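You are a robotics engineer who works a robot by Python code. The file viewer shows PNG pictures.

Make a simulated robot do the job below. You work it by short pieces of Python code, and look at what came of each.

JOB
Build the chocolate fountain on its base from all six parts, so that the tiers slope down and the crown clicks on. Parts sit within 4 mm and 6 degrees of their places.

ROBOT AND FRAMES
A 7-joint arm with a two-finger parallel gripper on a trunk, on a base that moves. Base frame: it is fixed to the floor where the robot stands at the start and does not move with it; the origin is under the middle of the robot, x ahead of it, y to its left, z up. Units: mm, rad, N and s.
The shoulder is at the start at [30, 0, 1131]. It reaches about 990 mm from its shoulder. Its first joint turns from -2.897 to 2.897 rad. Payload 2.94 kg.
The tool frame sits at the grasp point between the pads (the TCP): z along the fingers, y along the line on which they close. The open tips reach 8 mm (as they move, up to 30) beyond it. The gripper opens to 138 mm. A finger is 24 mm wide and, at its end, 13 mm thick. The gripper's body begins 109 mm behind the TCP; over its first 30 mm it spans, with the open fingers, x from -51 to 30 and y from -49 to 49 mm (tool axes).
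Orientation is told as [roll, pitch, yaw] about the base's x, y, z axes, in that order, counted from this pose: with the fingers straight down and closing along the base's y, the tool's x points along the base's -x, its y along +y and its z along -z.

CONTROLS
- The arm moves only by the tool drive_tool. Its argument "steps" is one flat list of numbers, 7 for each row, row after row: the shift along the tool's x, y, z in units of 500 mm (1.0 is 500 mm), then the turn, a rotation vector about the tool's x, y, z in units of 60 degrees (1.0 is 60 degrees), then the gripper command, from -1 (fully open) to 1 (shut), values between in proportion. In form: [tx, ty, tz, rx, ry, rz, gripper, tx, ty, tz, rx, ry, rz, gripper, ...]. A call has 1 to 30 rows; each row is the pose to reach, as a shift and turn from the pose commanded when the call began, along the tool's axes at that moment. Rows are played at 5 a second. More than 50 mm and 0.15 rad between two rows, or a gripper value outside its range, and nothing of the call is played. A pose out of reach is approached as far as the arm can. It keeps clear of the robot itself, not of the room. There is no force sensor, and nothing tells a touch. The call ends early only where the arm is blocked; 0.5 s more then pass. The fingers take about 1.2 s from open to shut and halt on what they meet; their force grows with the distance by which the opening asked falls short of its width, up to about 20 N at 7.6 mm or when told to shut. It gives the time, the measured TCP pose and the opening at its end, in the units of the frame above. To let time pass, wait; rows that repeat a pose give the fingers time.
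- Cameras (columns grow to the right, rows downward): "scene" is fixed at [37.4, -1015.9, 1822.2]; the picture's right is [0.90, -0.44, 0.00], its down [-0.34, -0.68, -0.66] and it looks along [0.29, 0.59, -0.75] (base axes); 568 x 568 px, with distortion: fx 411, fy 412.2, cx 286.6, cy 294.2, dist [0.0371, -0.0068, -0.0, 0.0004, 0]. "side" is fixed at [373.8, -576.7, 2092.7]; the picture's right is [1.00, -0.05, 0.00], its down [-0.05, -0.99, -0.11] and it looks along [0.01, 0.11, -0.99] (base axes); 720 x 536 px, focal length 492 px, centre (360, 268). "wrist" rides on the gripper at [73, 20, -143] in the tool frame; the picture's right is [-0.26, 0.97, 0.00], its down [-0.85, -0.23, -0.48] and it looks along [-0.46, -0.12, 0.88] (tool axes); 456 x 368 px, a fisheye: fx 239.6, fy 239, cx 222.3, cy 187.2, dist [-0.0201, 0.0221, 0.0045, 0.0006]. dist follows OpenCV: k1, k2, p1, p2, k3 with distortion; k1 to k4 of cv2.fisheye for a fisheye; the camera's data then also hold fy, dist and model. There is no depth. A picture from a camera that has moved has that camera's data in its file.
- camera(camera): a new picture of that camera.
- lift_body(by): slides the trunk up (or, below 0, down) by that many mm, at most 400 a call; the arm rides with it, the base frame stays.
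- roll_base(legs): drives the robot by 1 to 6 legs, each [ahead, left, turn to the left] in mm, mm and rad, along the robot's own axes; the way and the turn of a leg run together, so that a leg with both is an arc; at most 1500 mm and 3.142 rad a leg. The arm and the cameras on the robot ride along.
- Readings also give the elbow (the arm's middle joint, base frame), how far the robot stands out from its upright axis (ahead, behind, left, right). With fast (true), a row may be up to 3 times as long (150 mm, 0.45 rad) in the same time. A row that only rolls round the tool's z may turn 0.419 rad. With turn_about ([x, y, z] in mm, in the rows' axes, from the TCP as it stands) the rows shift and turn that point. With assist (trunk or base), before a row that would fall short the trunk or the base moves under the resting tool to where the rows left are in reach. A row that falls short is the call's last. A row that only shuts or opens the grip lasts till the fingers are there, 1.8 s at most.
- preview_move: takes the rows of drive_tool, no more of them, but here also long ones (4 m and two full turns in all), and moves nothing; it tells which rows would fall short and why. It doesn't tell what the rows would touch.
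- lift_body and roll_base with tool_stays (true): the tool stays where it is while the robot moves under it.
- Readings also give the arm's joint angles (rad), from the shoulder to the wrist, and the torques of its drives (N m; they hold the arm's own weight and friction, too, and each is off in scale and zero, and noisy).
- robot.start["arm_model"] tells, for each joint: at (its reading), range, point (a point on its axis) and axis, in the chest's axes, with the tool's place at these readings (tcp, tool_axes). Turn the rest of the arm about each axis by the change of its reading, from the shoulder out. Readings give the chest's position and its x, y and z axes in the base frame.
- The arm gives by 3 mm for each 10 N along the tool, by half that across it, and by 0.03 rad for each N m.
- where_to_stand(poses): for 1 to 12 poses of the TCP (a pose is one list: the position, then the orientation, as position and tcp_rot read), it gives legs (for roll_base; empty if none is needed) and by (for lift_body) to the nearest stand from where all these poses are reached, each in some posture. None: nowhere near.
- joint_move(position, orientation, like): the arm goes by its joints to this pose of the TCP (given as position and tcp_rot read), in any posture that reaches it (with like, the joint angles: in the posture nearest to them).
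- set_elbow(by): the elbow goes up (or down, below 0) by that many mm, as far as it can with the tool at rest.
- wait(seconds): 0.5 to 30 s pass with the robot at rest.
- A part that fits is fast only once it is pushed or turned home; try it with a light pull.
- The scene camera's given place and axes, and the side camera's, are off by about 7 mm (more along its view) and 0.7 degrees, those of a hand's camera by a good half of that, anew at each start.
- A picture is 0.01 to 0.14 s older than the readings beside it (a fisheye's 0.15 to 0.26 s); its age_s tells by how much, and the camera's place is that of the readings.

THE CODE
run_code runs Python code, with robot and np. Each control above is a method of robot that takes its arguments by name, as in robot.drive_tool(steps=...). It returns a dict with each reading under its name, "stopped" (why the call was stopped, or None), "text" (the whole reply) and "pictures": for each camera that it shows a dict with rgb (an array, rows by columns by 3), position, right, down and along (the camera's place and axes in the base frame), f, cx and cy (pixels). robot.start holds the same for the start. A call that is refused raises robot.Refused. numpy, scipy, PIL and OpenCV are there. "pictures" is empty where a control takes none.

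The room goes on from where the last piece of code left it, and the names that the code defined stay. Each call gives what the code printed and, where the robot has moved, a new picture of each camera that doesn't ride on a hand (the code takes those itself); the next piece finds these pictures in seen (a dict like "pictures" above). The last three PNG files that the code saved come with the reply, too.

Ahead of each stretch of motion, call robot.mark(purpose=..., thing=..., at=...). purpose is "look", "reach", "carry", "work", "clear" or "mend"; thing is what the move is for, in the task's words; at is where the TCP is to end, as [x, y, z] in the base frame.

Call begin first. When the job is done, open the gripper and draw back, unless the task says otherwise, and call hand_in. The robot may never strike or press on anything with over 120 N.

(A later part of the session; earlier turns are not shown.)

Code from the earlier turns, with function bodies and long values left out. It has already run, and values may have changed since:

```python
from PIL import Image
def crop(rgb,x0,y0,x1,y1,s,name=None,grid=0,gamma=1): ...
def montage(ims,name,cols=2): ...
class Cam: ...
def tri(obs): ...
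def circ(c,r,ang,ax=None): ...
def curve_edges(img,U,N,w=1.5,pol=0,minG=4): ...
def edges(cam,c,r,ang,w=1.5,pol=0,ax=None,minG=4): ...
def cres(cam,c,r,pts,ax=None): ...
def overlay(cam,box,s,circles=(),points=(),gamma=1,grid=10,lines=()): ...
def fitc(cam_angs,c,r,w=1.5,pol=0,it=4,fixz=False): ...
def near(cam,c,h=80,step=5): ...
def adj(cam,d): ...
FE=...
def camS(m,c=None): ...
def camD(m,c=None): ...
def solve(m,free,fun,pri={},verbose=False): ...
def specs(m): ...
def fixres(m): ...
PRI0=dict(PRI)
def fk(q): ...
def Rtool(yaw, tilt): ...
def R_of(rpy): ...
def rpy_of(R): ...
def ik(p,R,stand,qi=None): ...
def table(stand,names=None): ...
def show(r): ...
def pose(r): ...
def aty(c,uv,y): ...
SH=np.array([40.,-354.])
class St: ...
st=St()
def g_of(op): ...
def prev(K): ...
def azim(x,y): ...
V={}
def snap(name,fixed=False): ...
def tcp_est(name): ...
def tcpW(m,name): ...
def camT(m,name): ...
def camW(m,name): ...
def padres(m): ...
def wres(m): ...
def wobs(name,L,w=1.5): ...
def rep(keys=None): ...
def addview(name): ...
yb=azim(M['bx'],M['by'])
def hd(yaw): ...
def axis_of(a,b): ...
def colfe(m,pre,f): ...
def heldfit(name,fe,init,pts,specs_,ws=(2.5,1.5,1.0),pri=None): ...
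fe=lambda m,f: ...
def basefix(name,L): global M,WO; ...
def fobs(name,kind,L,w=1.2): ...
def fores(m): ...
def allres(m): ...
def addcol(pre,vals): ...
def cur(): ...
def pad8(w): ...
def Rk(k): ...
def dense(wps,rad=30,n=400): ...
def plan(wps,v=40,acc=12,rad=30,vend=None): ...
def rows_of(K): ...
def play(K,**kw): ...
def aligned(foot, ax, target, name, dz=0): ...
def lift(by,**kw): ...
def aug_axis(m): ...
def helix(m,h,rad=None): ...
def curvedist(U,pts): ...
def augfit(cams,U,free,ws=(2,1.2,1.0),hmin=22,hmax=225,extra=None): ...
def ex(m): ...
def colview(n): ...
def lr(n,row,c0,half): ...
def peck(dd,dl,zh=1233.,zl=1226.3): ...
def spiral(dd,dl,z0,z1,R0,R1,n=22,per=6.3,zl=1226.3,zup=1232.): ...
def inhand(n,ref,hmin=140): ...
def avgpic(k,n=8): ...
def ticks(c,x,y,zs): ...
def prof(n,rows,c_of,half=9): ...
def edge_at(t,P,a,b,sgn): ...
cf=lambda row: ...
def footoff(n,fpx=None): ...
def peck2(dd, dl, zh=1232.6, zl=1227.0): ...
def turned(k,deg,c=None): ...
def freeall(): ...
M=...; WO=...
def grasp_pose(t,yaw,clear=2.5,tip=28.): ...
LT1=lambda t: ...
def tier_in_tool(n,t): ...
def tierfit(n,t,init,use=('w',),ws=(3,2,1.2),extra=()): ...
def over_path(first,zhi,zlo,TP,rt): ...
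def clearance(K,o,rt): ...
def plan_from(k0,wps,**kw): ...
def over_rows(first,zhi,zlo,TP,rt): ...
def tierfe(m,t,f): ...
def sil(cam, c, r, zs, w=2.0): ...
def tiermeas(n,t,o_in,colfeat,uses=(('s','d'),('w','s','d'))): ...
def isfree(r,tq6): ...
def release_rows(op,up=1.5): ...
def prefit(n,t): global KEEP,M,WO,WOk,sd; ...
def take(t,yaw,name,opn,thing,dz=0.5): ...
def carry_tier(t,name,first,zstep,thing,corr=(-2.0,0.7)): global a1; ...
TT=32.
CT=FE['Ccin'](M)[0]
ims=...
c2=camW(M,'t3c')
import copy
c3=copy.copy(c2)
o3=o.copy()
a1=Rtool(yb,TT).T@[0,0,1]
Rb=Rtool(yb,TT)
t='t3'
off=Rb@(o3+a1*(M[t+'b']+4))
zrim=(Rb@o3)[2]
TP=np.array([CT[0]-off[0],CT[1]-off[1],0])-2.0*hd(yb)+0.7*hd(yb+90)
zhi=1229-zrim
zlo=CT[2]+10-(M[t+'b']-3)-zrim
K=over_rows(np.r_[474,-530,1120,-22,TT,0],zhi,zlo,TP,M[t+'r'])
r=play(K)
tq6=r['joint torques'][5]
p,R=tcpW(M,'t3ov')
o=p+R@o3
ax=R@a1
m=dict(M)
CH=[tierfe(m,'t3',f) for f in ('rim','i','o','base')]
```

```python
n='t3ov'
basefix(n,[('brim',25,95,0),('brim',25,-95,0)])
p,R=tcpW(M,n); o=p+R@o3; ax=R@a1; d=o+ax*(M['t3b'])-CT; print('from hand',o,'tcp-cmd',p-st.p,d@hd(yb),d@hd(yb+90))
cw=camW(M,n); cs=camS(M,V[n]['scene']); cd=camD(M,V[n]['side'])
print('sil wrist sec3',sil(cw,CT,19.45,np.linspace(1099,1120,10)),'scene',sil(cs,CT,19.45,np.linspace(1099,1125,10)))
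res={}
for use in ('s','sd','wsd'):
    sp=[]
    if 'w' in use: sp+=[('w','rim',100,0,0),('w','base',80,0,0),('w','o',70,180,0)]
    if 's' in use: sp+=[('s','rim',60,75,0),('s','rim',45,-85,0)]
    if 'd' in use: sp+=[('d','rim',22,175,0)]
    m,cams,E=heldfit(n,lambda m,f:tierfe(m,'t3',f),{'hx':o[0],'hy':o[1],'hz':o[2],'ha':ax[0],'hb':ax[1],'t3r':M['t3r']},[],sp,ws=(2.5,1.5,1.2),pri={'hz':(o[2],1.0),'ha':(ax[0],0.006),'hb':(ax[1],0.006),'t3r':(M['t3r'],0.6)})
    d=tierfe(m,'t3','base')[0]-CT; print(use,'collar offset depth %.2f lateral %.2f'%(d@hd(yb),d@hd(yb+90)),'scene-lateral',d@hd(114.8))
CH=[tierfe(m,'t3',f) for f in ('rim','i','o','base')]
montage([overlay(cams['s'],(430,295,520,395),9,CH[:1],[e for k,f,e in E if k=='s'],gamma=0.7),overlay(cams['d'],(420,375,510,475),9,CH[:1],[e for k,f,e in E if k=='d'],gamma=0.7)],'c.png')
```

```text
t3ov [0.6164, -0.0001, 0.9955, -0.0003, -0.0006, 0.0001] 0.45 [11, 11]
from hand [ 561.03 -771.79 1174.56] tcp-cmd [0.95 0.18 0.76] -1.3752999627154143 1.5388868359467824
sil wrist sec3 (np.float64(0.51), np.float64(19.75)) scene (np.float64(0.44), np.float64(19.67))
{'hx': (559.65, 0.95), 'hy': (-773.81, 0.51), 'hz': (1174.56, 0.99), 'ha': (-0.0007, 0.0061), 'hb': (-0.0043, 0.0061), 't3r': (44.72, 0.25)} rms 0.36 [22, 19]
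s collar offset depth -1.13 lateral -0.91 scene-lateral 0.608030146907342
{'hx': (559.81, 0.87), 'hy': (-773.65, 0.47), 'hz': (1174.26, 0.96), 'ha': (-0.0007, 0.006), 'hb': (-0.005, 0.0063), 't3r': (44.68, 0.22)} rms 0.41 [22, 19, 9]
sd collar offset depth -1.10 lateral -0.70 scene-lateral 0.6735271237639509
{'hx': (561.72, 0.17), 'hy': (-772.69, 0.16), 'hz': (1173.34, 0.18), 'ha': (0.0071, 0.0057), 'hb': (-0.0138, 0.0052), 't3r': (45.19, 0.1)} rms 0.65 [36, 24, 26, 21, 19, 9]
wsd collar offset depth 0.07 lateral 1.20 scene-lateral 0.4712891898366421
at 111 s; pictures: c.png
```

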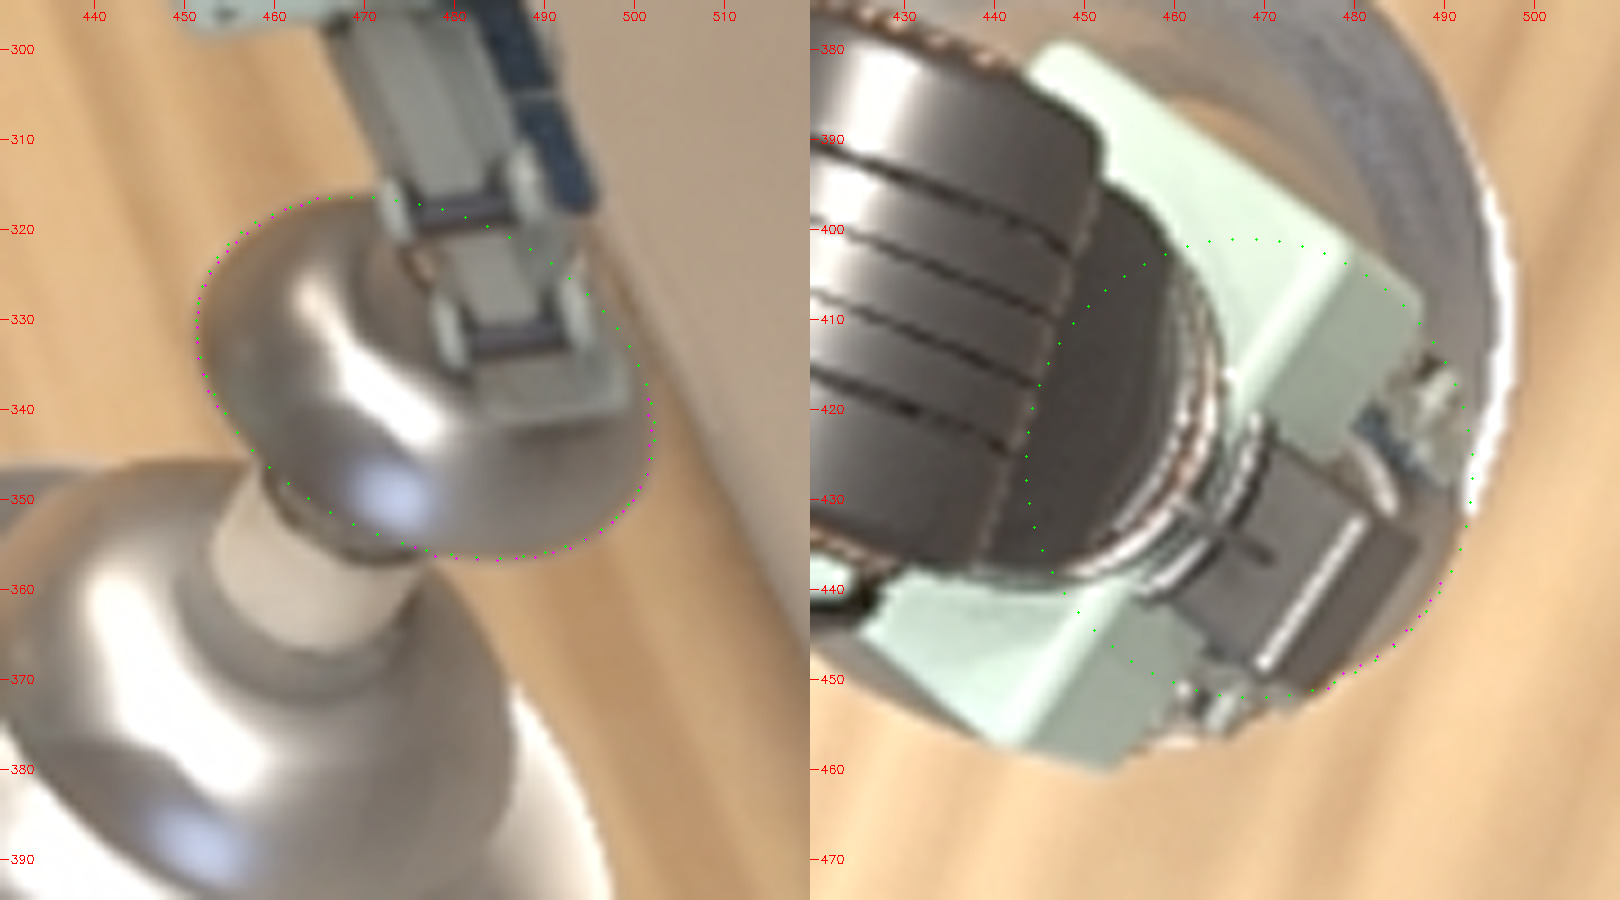

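```python
k=cur(); k[:3]+=-0.85*hd(yb+90)-0.3*hd(yb)
zfin=st.p[2]-( (1174.2+M['t3b']-3)-1130.4 )-2
print(zfin)
robot.mark(purpose='carry',thing='smallest tier',at=[k[0],k[1],zfin])
ks=[]
for dz in (3,7,11,14.5,17):
    kk=k.copy(); kk[2]-=dz; ks.append(kk)
r=play(ks); print('free',isfree(r,tq6))
if isfree(r,tq6):
    kk=k.copy(); kk[2]=zfin
    r=play(plan([kk],v=13,acc=6,vend=2.5))
snap('t3in'); addview('t3in')
montage([crop(V[n]['cam'].rgb,100,30,340,220,4,grid=20,gamma=0.7) for n in ('t3ov','t3in')],'a.png')
```

```text
1161.7774429126634
5 rows; cmd [ 556.45 -769.92 1211.33  -38.88   32.      0.  ] err [ 0.75  1.62 -0.83] rot [ 1.67 -1.98  0.11] open 38.5 stopped None 
  q [1.234, 0.552, 0.997, 1.079, -0.623, 1.189, 0.311] tq [-0.28, -24.3, 2.79, -11.34, -0.39, -1.41, 0.07] chest z 1062.1
free True
7 rows; cmd [ 556.45 -769.92 1161.78  -38.88   32.      0.  ] err [0.15 1.52 3.92] rot [-4.07 -5.06  2.52] open 38.5 stopped None 
  q [1.281, 0.531, 0.976, 1.246, -0.616, 1.04, 0.349] tq [-0.74, -16.86, 1.89, -7.25, 0.15, 0.13, 0.17] chest z 1062.3
mount [  71.4    18.79 -141.53] vs cmd [  70.99   19.73 -144.85]
at 114 s; pictures: scene, side, a.png
```

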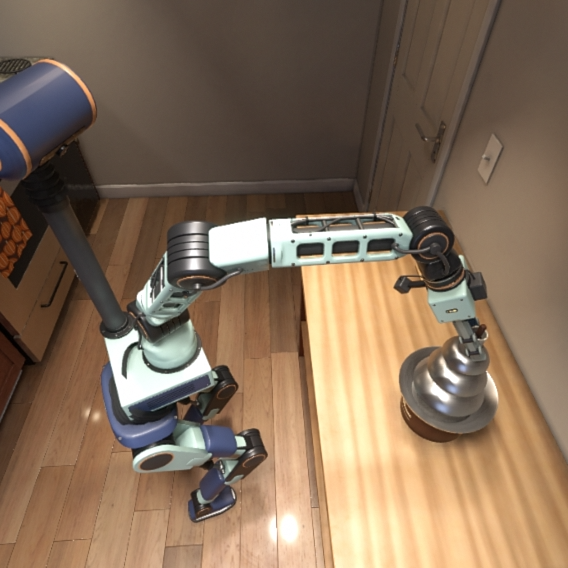

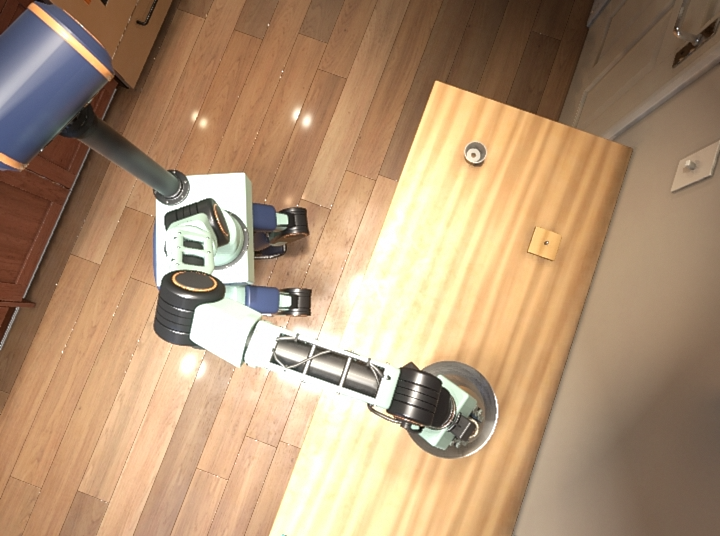

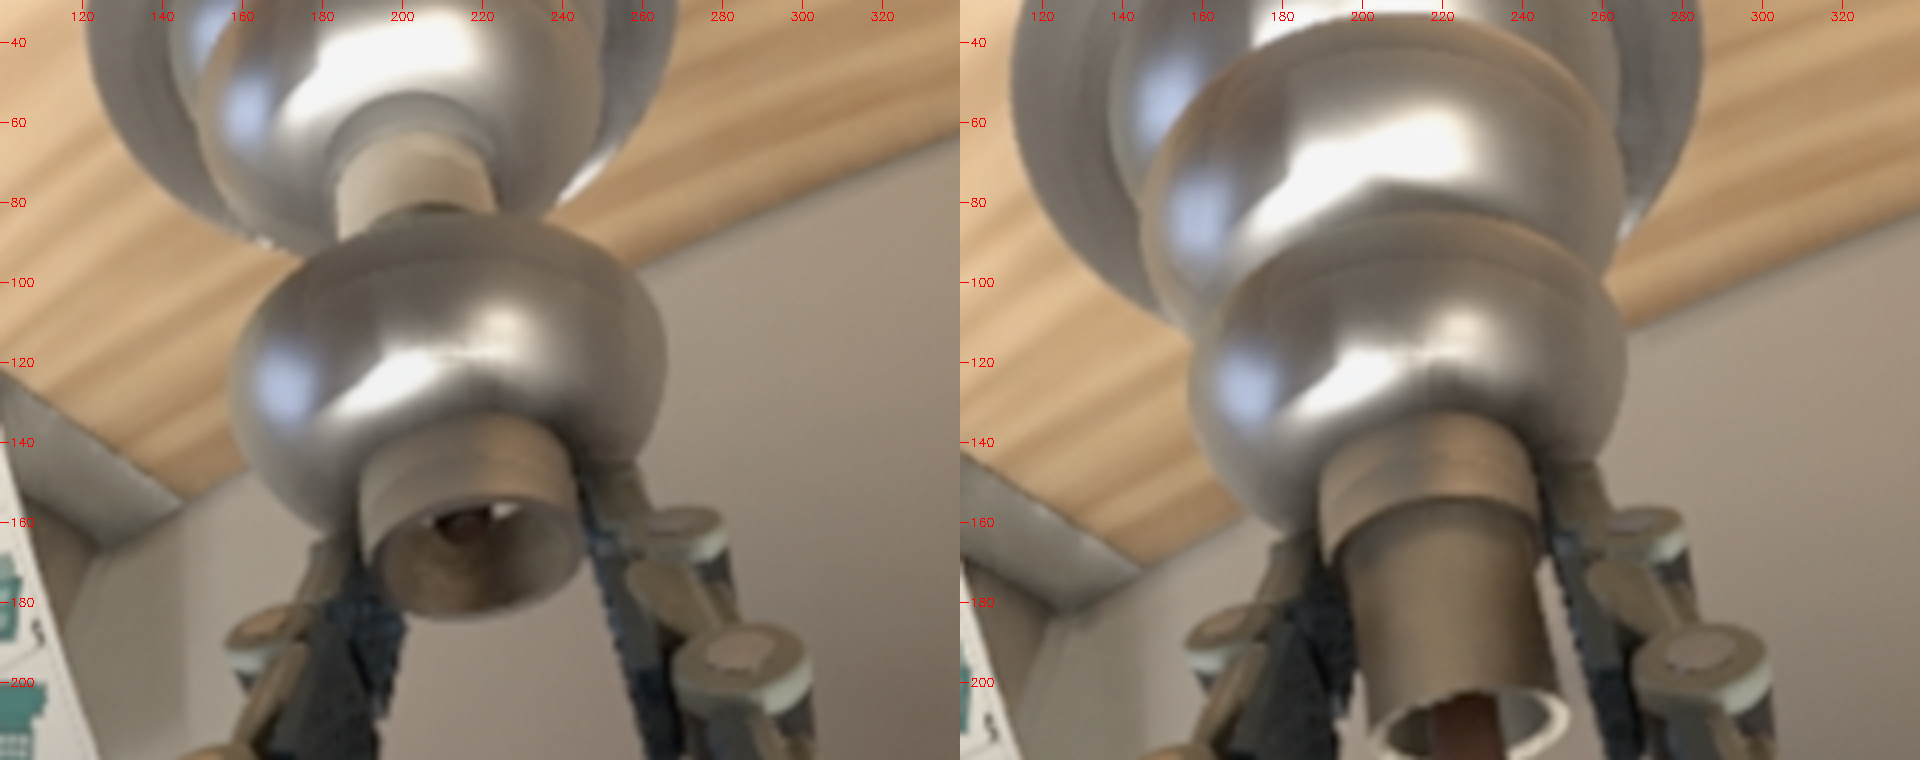

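```python
yk=azim(M['kx'],M['ky']); print(yk)
Rkk=Rtool(yk,TT); rimk=np.array([M['kx'],M['ky'],M['tz']+M['kh']])
PREK=rimk-Rkk[:,2]*80
R1=release_rows(58,up=3.0)
k0=R1[-1]
w1=np.r_[k0[:3]-75*hd(yb)+[0,0,38],yb,TT,66]
mid=np.r_[SH[0]+590*np.cos(np.radians(-12)),SH[1]+590*np.sin(np.radians(-12)),1130,-12,TT,76]
K1=plan_from(k0,[w1],v=30,acc=10,vend=40)
K2=plan_from(k0,[w1,mid,np.r_[PREK,yk,TT,80]],v=44,acc=12,rad=[40,120])
KK=np.vstack([R1,K2]); prev(KK)
print(np.c_[KK[:,:6],(KK[:,:2]-CT[:2])@hd(yb)[:2],(KK[:,:2]-CT[:2])@hd(yb+90)[:2]])
```

```text
16.311327929282836
23 every row is in reach
[[ 556.45 -769.92 1164.78  -38.88   32.     48.     -6.12    0.19]
 [ 556.45 -769.92 1164.78  -38.88   32.     58.     -6.12    0.19]
 [ 550.89 -765.44 1168.39  -38.88   32.     58.76  -13.25    0.19]
 [ 536.87 -754.14 1177.52  -38.88   32.     60.68  -31.26    0.19]
 [ 515.75 -735.02 1191.3   -38.71   32.     63.74  -59.71    1.82]
 [ 510.21 -698.86 1195.33  -36.22   32.     66.93  -86.71   26.49]
 [ 525.78 -665.53 1185.83  -32.62   32.     68.33  -95.51   62.21]
 [ 541.77 -632.47 1176.06  -29.01   32.     69.67 -103.82   97.99]
 [ 557.76 -599.4  1166.28  -25.4    32.     71.01 -112.12  133.76]
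 [ 573.71 -566.33 1156.48  -21.79   32.     72.35 -120.46  169.52]
 [ 588.38 -532.92 1145.72  -18.2    32.     73.61 -130.01  204.74]
 [ 600.83 -499.05 1133.36  -14.65   32.     74.71 -141.58  238.92]
 [ 610.95 -464.86 1119.43  -11.15   32.     75.66 -155.16  271.89]
 [ 618.74 -430.5  1104.02   -7.73   32.     76.44 -170.66  303.53]
 [ 624.11 -396.12 1087.14   -4.4    32.     77.06 -188.05  333.67]
 [ 627.51 -361.84 1069.15   -1.14   32.     77.53 -206.93  362.49]
 [ 630.61 -327.58 1051.      2.09   32.     77.99 -226.01  391.11]
 [ 633.72 -293.32 1032.84    5.33   32.     78.45 -245.1   419.73]
 [ 636.82 -259.06 1014.69    8.57   32.     78.91 -264.19  448.34]
 [ 639.85 -225.64  996.98   11.73   32.     79.35 -282.8   476.26]
 [ 642.17 -199.96  983.37   14.16   32.     79.7  -297.11  497.71]
 [ 643.65 -183.65  974.73   15.7    32.     79.91 -306.2   511.34]
 [ 644.24 -177.18  971.3    16.31   32.     80.   -309.8   516.74]]
at 114 s; pictures: scene, side
```

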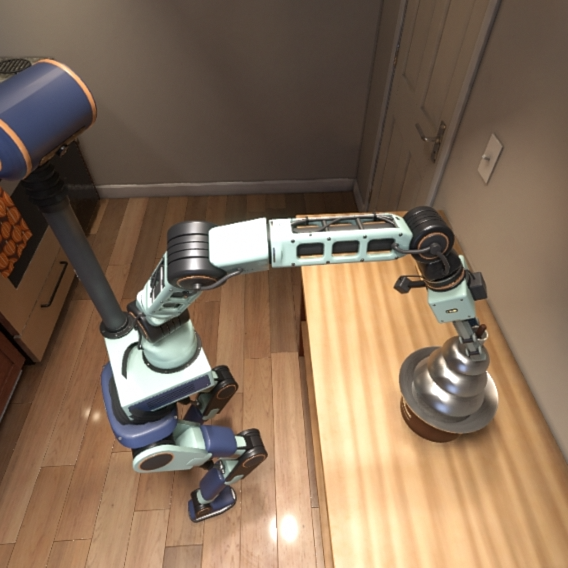

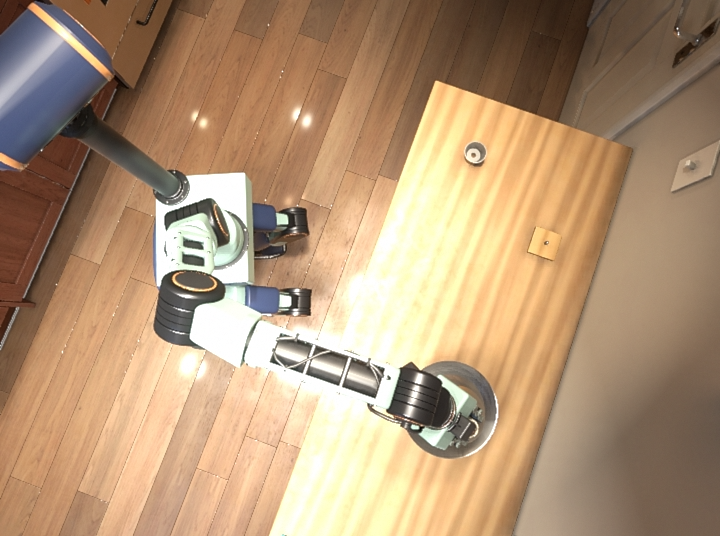

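```python
w1=np.r_[k0[:3]-80*hd(yb)+[0,0,30],yb,TT,66]
robot.mark(purpose='clear',thing='smallest tier',at=w1[:3].tolist())
play(np.vstack([R1,plan_from(k0,[w1],v=30,acc=10,vend=25)]))
snap('t3off'); addview('t3off')
robot.mark(purpose='reach',thing='crown',at=PREK.tolist())
K=plan([mid,np.r_[PREK,yk,TT,80]],v=44,acc=16,rad=120,vend=11); play(K)
snap('kpre'); addview('kpre')
c=camW(M,'kpre'); u=c.proj(rimk[None])[0]; print(u)
x0,y0=int(u[0])-50,int(u[1])-55
montage([crop(V['kpre']['cam'].rgb,x0,y0,x0+100,y0+100,9,grid=10,gamma=0.7),overlay(c,(x0,y0,x0+100,y0+100),9,[FE[f](M) for f in ('krim','kfloor','khole','kfoot')],gamma=0.7)],'a.png')
crop(V['t3off']['cam'].rgb,60,0,400,368,3,'b.png',gamma=0.8);
```

```text
7 rows; cmd [ 494.17 -719.71 1194.78  -38.88   32.     66.  ] err [ 0.23  0.01 -0.08] rot [-6.05 -3.47  1.92] open 65.9 stopped None 
  q [1.583, 0.284, 1.141, 1.484, -0.407, 0.991, 0.276] tq [-1.0, -13.08, 1.86, -12.53, -0.3, -1.19, 0.05] chest z 1062.0
mount [  72.01   18.61 -142.44] vs cmd [  72.88   18.7  -141.79]
19 rows; cmd [ 644.24 -177.18  971.3    16.31   32.     80.  ] err [ 0.16  0.28 -0.3 ] rot [-1.24  1.21 -2.22] open 80.4 stopped None 
  q [0.415, 0.613, 0.951, 1.756, -0.981, 0.6, 0.738] tq [0.33, -21.98, 3.74, -9.96, -0.29, -1.04, 0.02] chest z 1061.5
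mount [  73.09   18.21 -142.26] vs cmd [  72.81   18.8  -141.95]
[221.95 145.38]
at 120 s; pictures: scene, side, a.png, b.png
```

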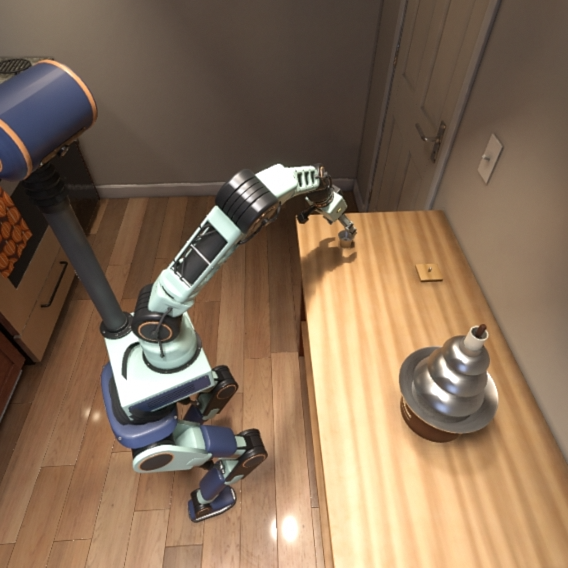

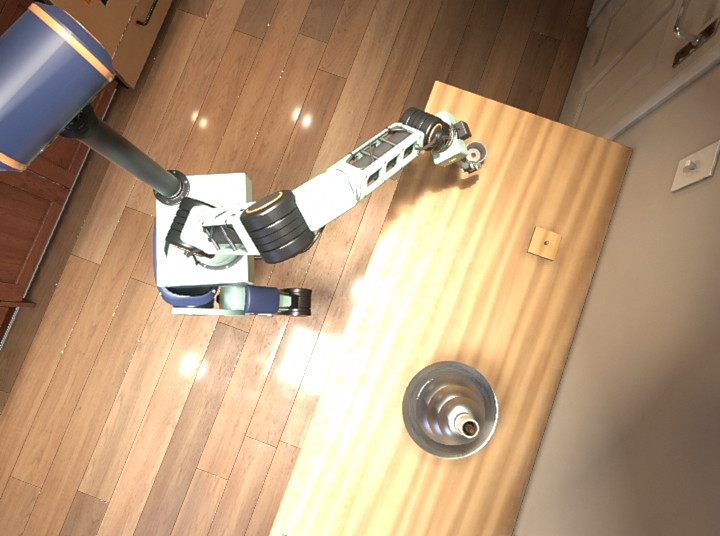

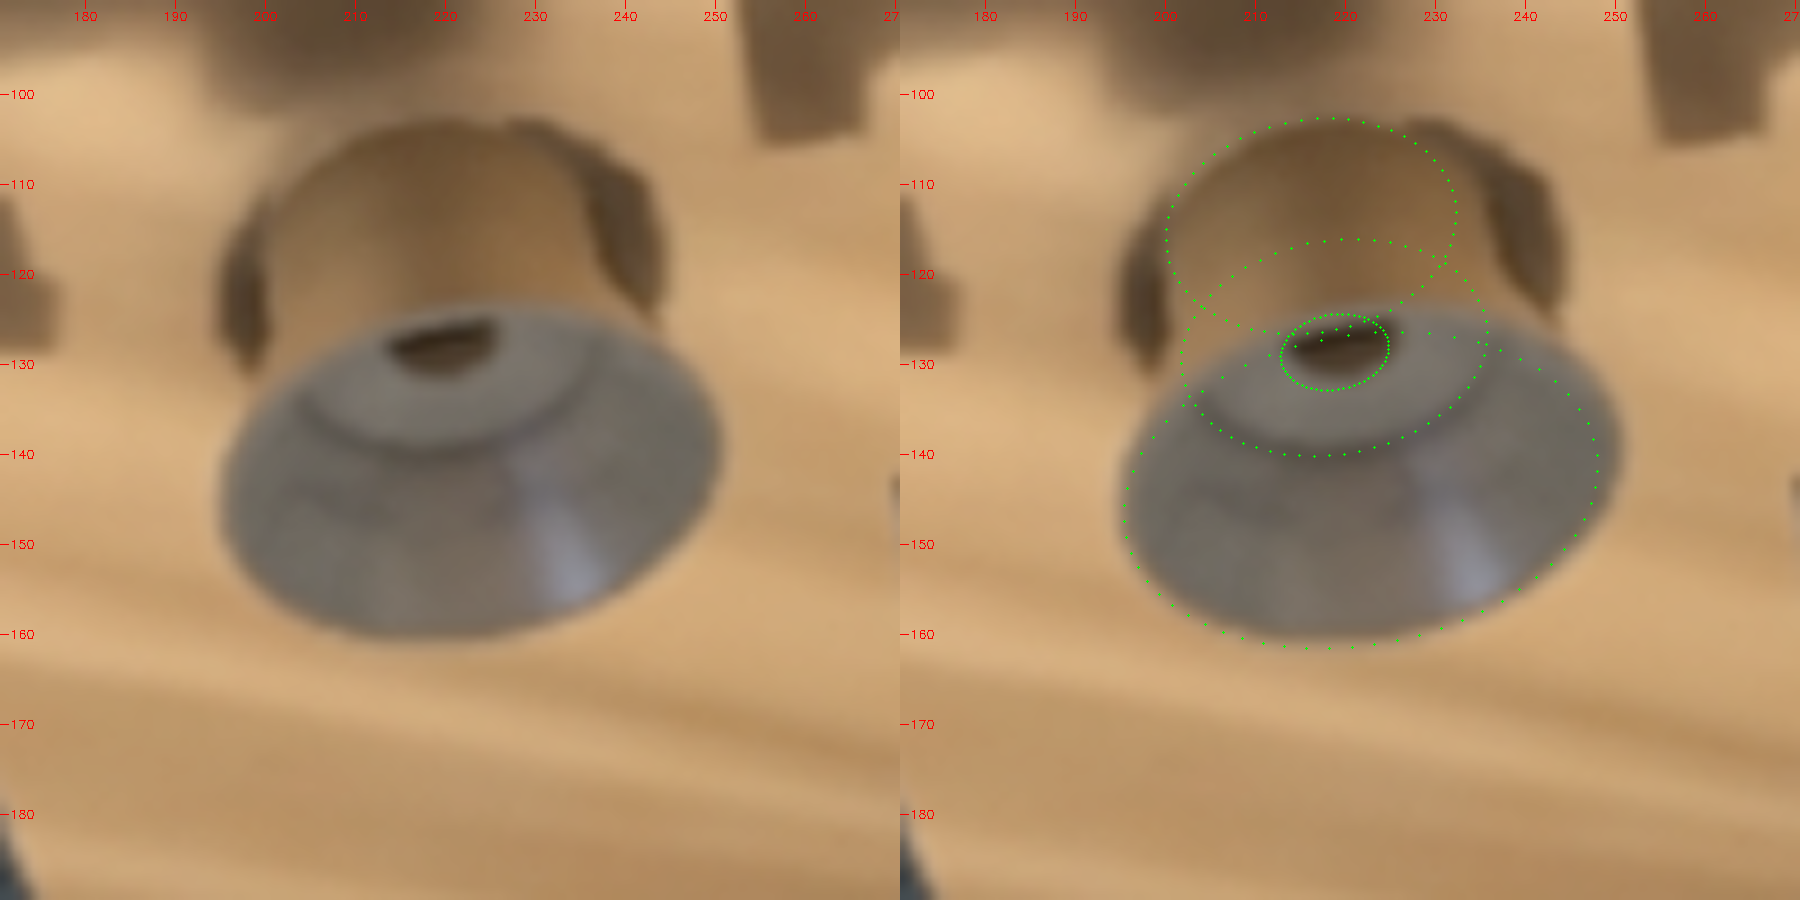

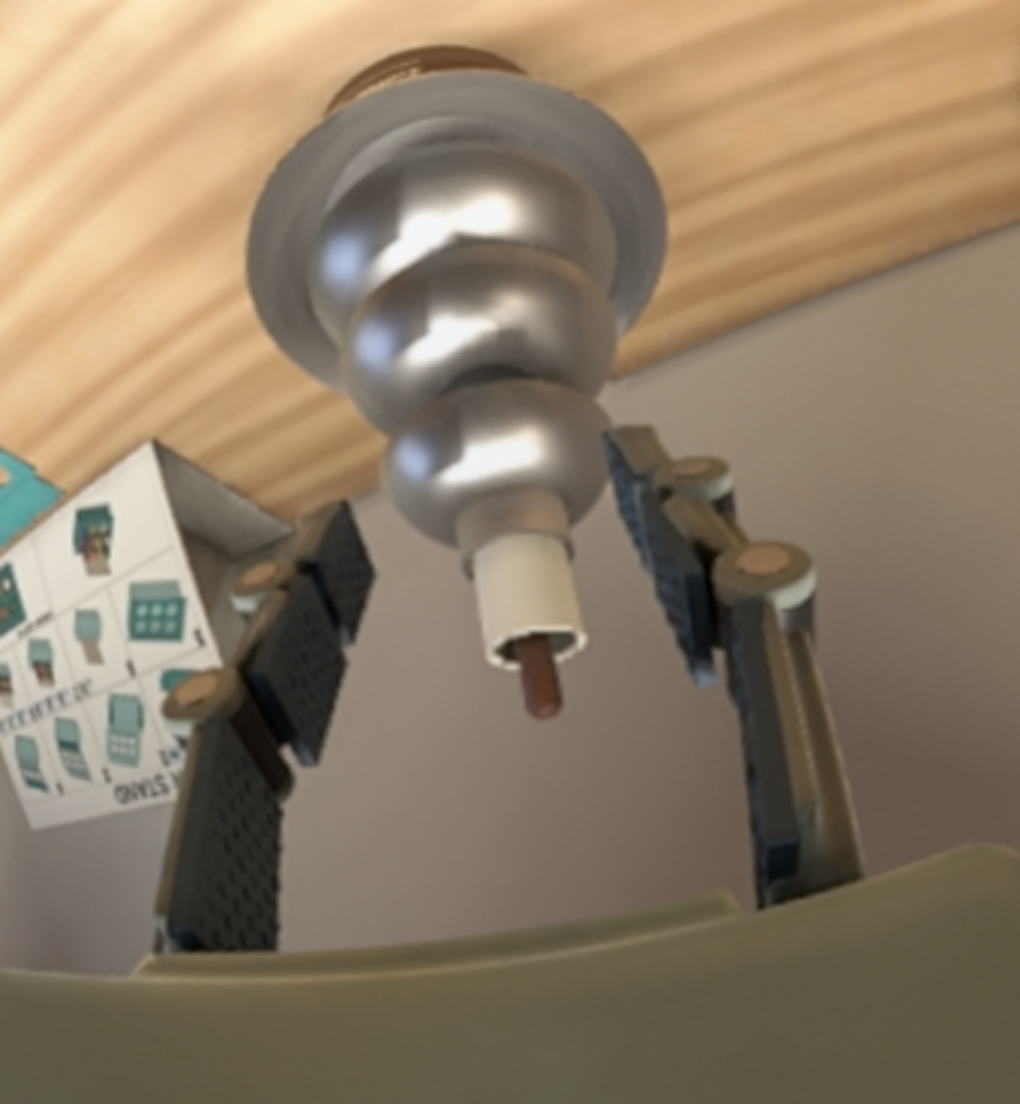

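```python
def kfe(m,f):
    ax=axis_of(m['ha'],m['hb']); o=np.array([m['hx'],m['hy'],m['hz']])
    h,r={'rim':(m['Kh'],m['Kr']),'foot':(0,m['Kb']),'floor':(m['Kfh'],m['Kfr']),'hole':(m['Kfh'],m['Khr'])}[f]
    return o+ax*h,r,ax
V['kpre']['scene0'],V['kpre']['side0']=V['kpre']['scene'],V['kpre']['side']
V['kpre']['scene'],V['kpre']['side']=V['t3off']['scene'],V['t3off']['side']
init=dict(hx=684.5,hy=-164.3,hz=M['tz'],ha=0.,hb=0.,Kh=42.5,Kr=27.5,Kb=19.3,Kfh=20.,Kfr=16.5,Khr=6.5)
sp=[('w','rim',130,180,0),('w','rim',25,0,0),('w','foot',85,0,0),('w','floor',70,180,0),('w','hole',80,180,0),('s','rim',110,180,0),('s','foot',60,0,0),('d','rim',130,180,0)]
mk,cams,E=heldfit('kpre',kfe,init,[],sp,ws=(3,2,1.2),pri={'hz':(M['tz'],0.8),'ha':(0,0.002),'hb':(0,0.002),'Kfr':(16.5,1.0)})
CH=[kfe(mk,f) for f in ('rim','foot','floor','hole')]
us=cams['s'].proj(rimk[None])[0].astype(int); ud=cams['d'].proj(rimk[None])[0].astype(int)
montage([overlay(cams['w'],(x0+10,y0,x0+90,y0+80),8,CH,[e for k,f,e in E if k=='w'],gamma=0.7),overlay(cams['s'],(us[0]-16,us[1]-14,us[0]+16,us[1]+18),20,CH,[e for k,f,e in E if k=='s']),overlay(cams['d'],(ud[0]-16,ud[1]-16,ud[0]+16,ud[1]+16),20,CH,[e for k,f,e in E if k=='d'])],'a.png',3)
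```

```text
{'hx': (685.84, 0.59), 'hy': (-163.79, 0.15), 'hz': (860.53, 0.76), 'ha': (-0.0, 0.002), 'hb': (0.0001, 0.0019), 'Kh': (40.29, 0.36), 'Kr': (27.38, 0.14), 'Kb': (19.3036, 0.0494), 'Kfh': (17.17, 0.47), 'Kfr': (17.2, 0.34), 'Khr': (6.0, 0.29)} rms 0.61 [53, 8, 30, 29, 33, 28, 22, 51]
at 120 s; pictures: a.png
```

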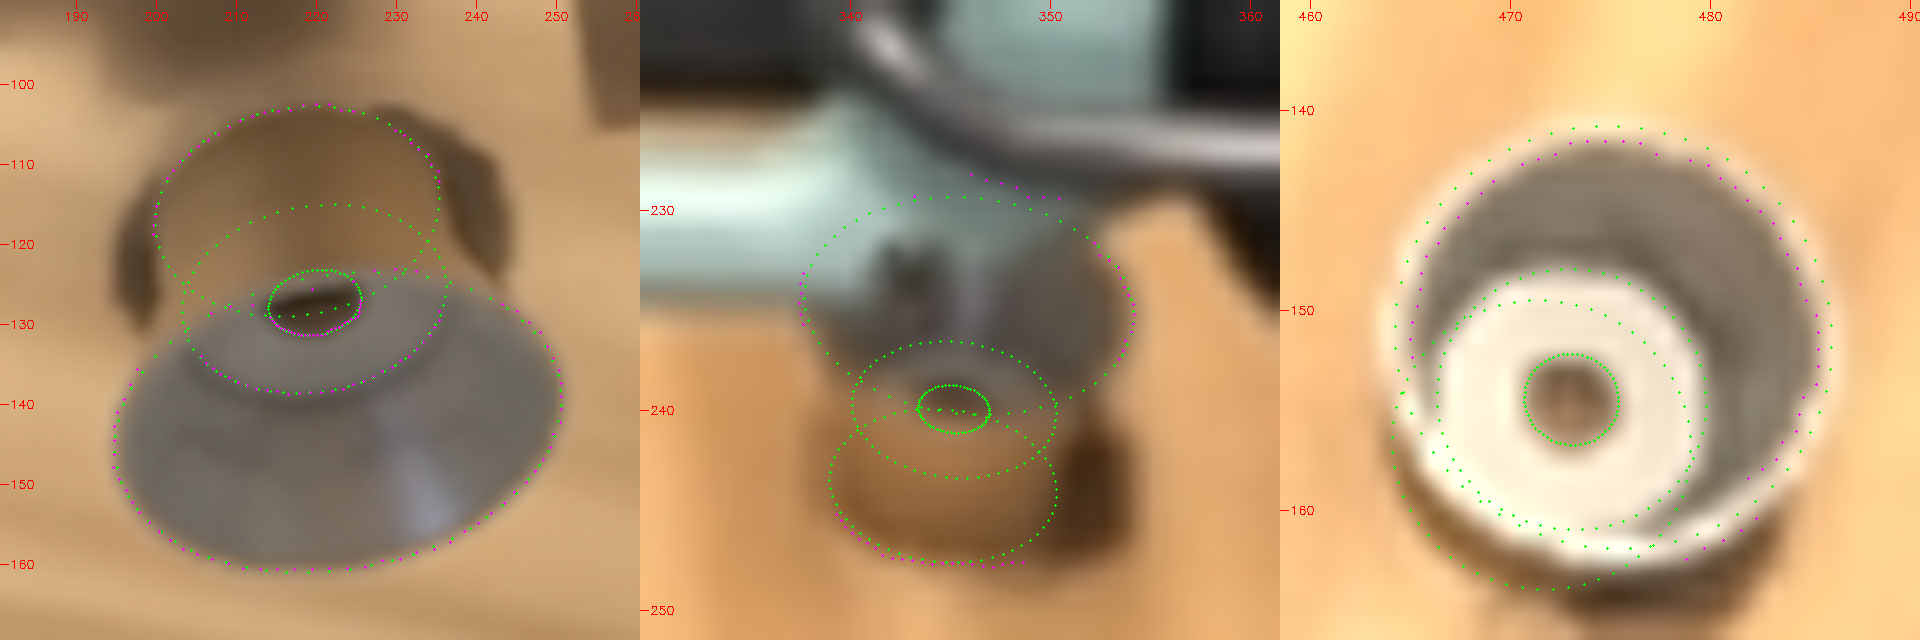

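```python
def kfe(m,f):
    ax=axis_of(m['ha'],m['hb']); o=np.array([m['hx'],m['hy'],m['hz']])
    h,r={'rim':(m['Kh'],m['Kr']),'rimi':(m['Kh'],m['Kri']),'foot':(0,m['Kb']),'floor':(m['Kfh'],m['Kfr']),'hole':(m['Kfh'],m['Khr'])}[f]
    return o+ax*h,r,ax
V['kpre']['scene'],V['kpre']['side']=V['t3l']['scene'],V['t3l']['side']
init=dict(hx=685.5,hy=-164.,hz=M['tz'],ha=0.,hb=0.,Kh=41.5,Kr=27.5,Kri=25.3,Kb=19.3,Kfh=19.,Kfr=16.5,Khr=6.3)
sp=[('w','rim',130,180,0),('w','rim',25,0,0),('w','foot',85,0,0),('w','floor',70,180,0),('w','hole',80,180,0),('s','rim',110,180,0),('s','foot',60,0,0),('d','rimi',110,180,0),('d','hole',180,0,0),('d','floor',90,180,0)]
mk,cams,E=heldfit('kpre',kfe,init,[],sp,ws=(2,1.5,1.2),pri={'hz':(M['tz'],0.8),'ha':(0,0.002),'hb':(0,0.002),'Kfr':(16.5,1.0)})
CH=[kfe(mk,f) for f in ('rim','foot','floor','hole')]
montage([overlay(cams['w'],(x0+10,y0,x0+90,y0+80),8,CH,[e for k,f,e in E if k=='w'],gamma=0.7),overlay(cams['s'],(us[0]-16,us[1]-14,us[0]+16,us[1]+18),20,CH,[e for k,f,e in E if k=='s']),overlay(cams['d'],(ud[0]-16,ud[1]-16,ud[0]+16,ud[1]+16),20,CH,[e for k,f,e in E if k=='d'])],'a.png',3)
print(M['pl0'],M['pl1'],M['dl'],M['ph'],M['tip70'],M['tip34'])
```

```text
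{'hx': (686.13, 0.4), 'hy': (-163.74, 0.12), 'hz': (860.19, 0.54), 'ha': (-0.0001, 0.002), 'hb': (0.0003, 0.0019), 'Kh': (40.19, 0.32), 'Kr': (27.59, 0.13), 'Kri': (25.07, 0.45), 'Kb': (19.3052, 0.0495), 'Kfh': (17.12, 0.41), 'Kfr': (17.29, 0.27), 'Khr': (6.09, 0.23)} rms 0.26 [53, 5, 30, 29, 33, 45, 22, 44, 60, 37]
40.13220198257502 72.66216044267779 34.279366215346094 11.110958422288176 24.48722932508399 24.5093236044299
at 120 s; pictures: a.png
```

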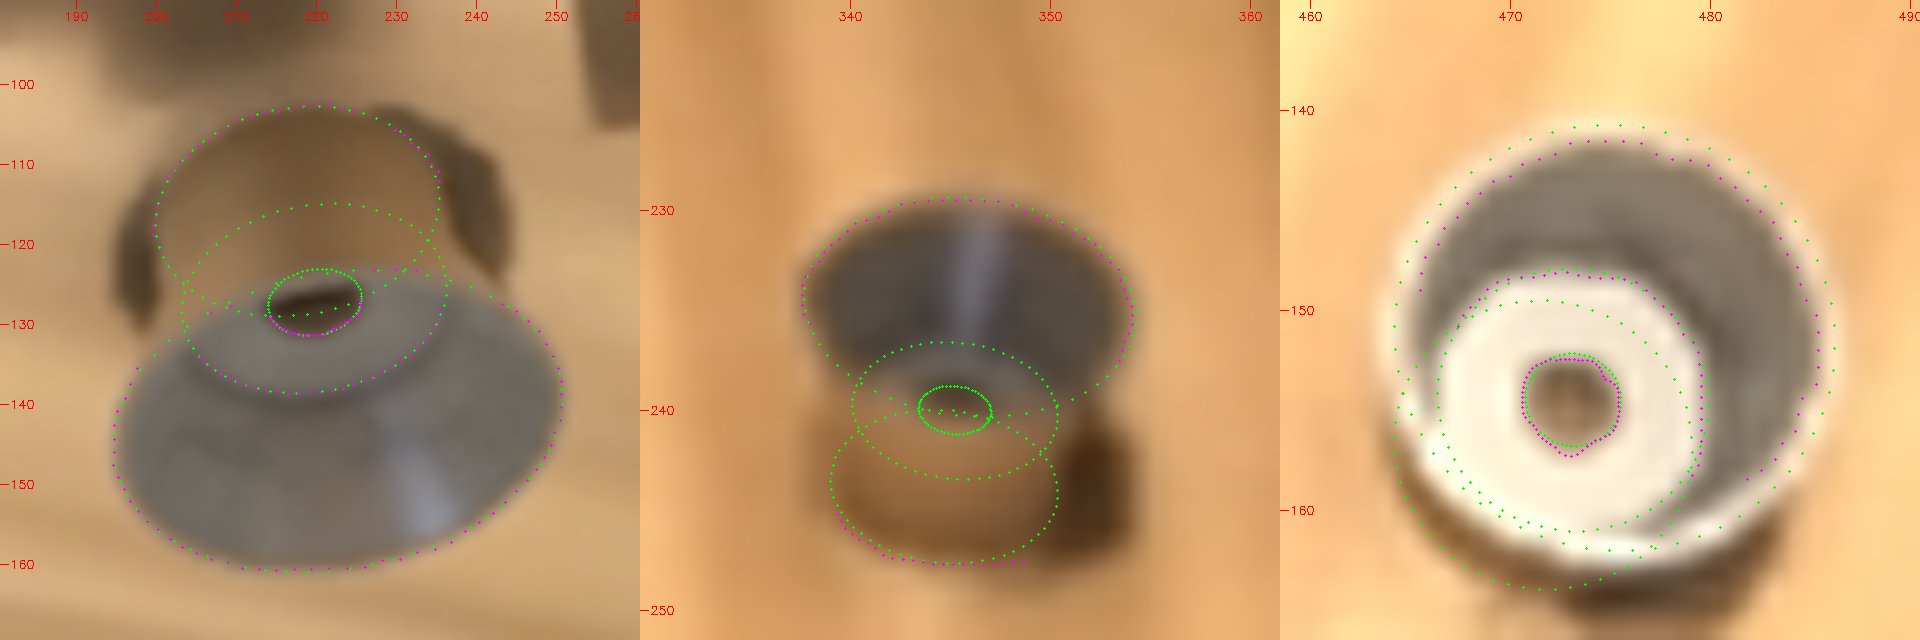

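```python
rimk=np.array([mk['hx'],mk['hy'],mk['hz']+mk['Kh']-1.0])
G=rimk-Rkk@[0,0,10.]
robot.mark(purpose='reach',thing='crown',at=G.tolist())
play(plan([np.r_[G,yk,TT,72]],v=22,acc=9)); snap('kg'); addview('kg')
KP={k:mk[k] for k in ('Kh','Kr','Kri','Kb','Kfh','Kfr','Khr')}; M.update(KP)
def kfit(n,o,ax,sp,ws=(3,2,1.2),sa=0.002,sz=20):
    return heldfit(n,kfe,dict(hx=o[0],hy=o[1],hz=o[2],ha=ax[0],hb=ax[1]),[],sp,ws=ws,pri={'ha':(ax[0],sa),'hb':(ax[1],sa),'hz':(o[2],sz)})
spw=[('w','rim',60,180,0),('w','rim',20,60,0),('w','rim',20,-60,0),('w','foot',80,0,0)]
m,cams,E=kfit('kg',[mk['hx'],mk['hy'],mk['hz']],[0,0],spw)
p,R=tcpW(M,'kg'); print('rim in tool',R.T@(kfe(m,'rim')[0]-p),'tcp-cmd',p-st.p)
Image.fromarray(overlay(cams['w'],(130,100,320,270),6,[kfe(m,f) for f in ('rim','foot','floor','hole')],[e for k,f,e in E],gamma=0.7)).save('a.png')
```

```text
6 rows; cmd [ 681.04 -165.23  907.86   16.31   32.     72.  ] err [ 1.56  1.03 -0.16] rot [-0.14  0.49 -1.69] open 73.7 stopped None 
  q [0.274, 0.771, 0.813, 1.649, -1.115, 0.552, 0.82] tq [-0.57, -26.32, 3.71, -9.42, -0.5, -0.88, 0.09] chest z 1061.6
mount [  72.28   18.98 -143.43] vs cmd [  70.75   19.76 -142.36]
{'hx': (686.27, 0.34), 'hy': (-162.58, 0.11), 'hz': (861.12, 0.23), 'ha': (-0.0004, 0.0019), 'hb': (-0.0001, 0.0018)} rms 0.71 [23, 8, 8, 4]
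rim in tool [-0.15  0.72  8.26] tcp-cmd [1.11 0.68 0.38]
at 122 s; pictures: scene, side, a.png
```

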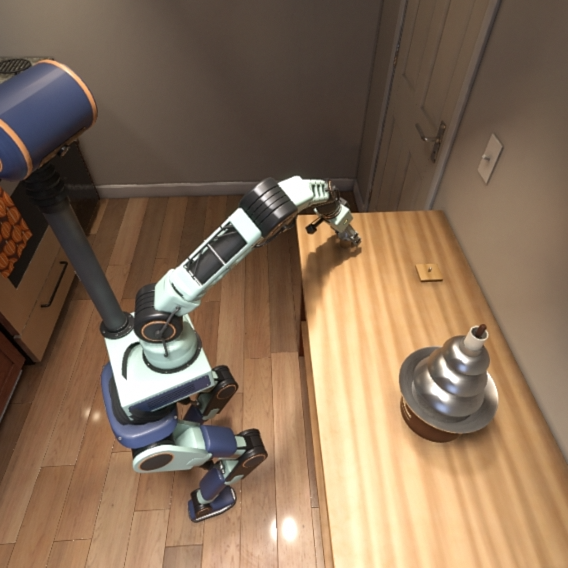

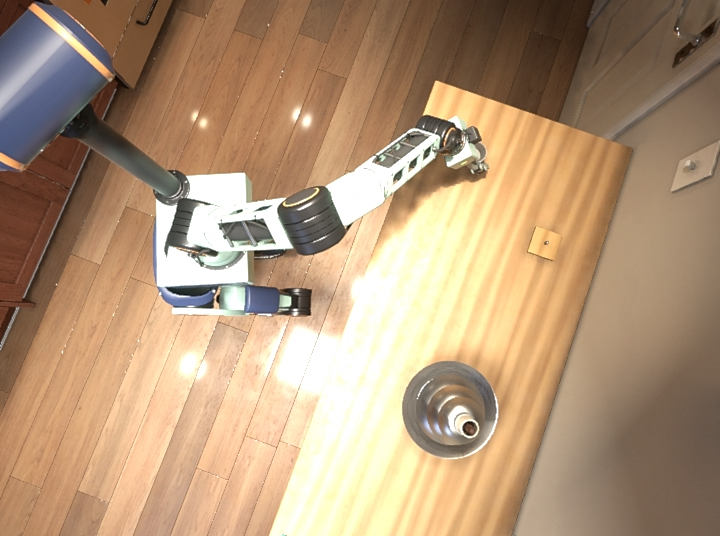

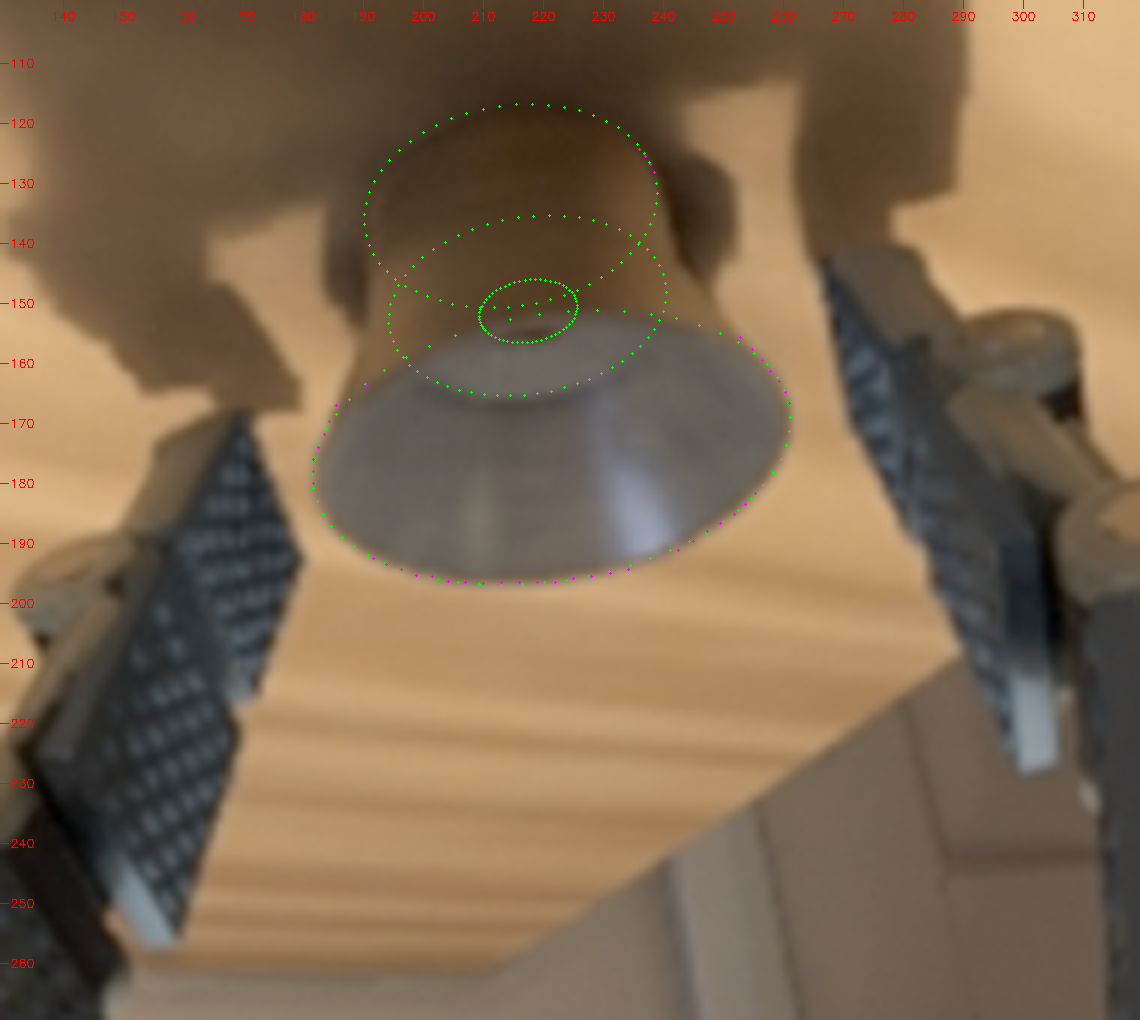

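```python
k=cur(); k[:3]+=0.7*st.R[:,1]; k[5]=62; k2=k.copy(); k2[5]=0
play([k,k2,k2,k2]); snap('kc'); addview('kc')
k=cur(); k[2]+=25
robot.mark(purpose='carry',thing='crown',at=k[:3].tolist())
play(plan([k],v=12,acc=4,vend=10)); snap('kl'); addview('kl')
ims=[]
for n,dz in (('kc',0),('kl',25)):
    m,cams,E=kfit(n,[mk['hx'],mk['hy'],mk['hz']+1+dz],[0,0],[('w','rim',60,180,0),('w','rim',15,50,0),('w','rim',15,-50,0),('w','foot',85,0,0)],sa=0.03)
    p,R=tcpW(M,n); print(n,'rim in tool',R.T@(kfe(m,'rim')[0]-p),'foot',R.T@(kfe(m,'foot')[0]-p),'axis',R.T@kfe(m,'rim')[2])
    ims.append(overlay(cams['w'],(160,100,290,220),7,[kfe(m,f) for f in ('rim','foot','floor','hole')],[e for k,f,e in E],gamma=0.6))
montage(ims,'a.png')
```

```text
4 rows; cmd [ 680.84 -164.55  907.86   16.31   32.      0.  ] err [ 1.66  0.35 -0.06] rot [-0.14  0.49 -1.69] open 54.9 stopped None 
  q [0.274, 0.77, 0.813, 1.651, -1.115, 0.552, 0.82] tq [-0.31, -25.58, 3.94, -9.7, -0.36, -0.96, 0.05] chest z 1061.5
mount [  72.33   18.98 -143.34] vs cmd [  70.83   19.09 -142.41]
4 rows; cmd [ 680.84 -164.55  932.86   16.31   32.      0.  ] err [ 1.96  0.45 -0.86] rot [ 1.49  0.96 -0.63] open 54.9 stopped None 
  q [0.3, 0.744, 0.855, 1.634, -1.058, 0.595, 0.763] tq [-0.12, -25.53, 3.79, -9.91, -0.43, -1.03, 0.0] chest z 1061.5
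mount [  74.34   18.58 -143.03] vs cmd [  73.     18.41 -141.29]
{'hx': (684.5, 1.17), 'hy': (-164.34, 0.35), 'hz': (861.79, 0.66), 'ha': (-0.0072, 0.0113), 'hb': (0.0087, 0.0067)} rms 0.99 [24, 6, 3, 4]
kc rim in tool [ 1.46 -0.09  6.55] foot [22.56 -0.53 40.75] axis [-0.53  0.01 -0.85]
{'hx': (686.54, 0.34), 'hy': (-164.11, 0.13), 'hz': (884.38, 0.24), 'ha': (-0.0031, 0.0038), 'hb': (-0.0036, 0.0038)} rms 0.68 [23, 6, 4, 32]
kl rim in tool [ 0.05 -0.73  8.72] foot [21.18 -0.67 42.91] axis [-0.53 -0.   -0.85]
at 124 s; pictures: scene, side, a.png
```

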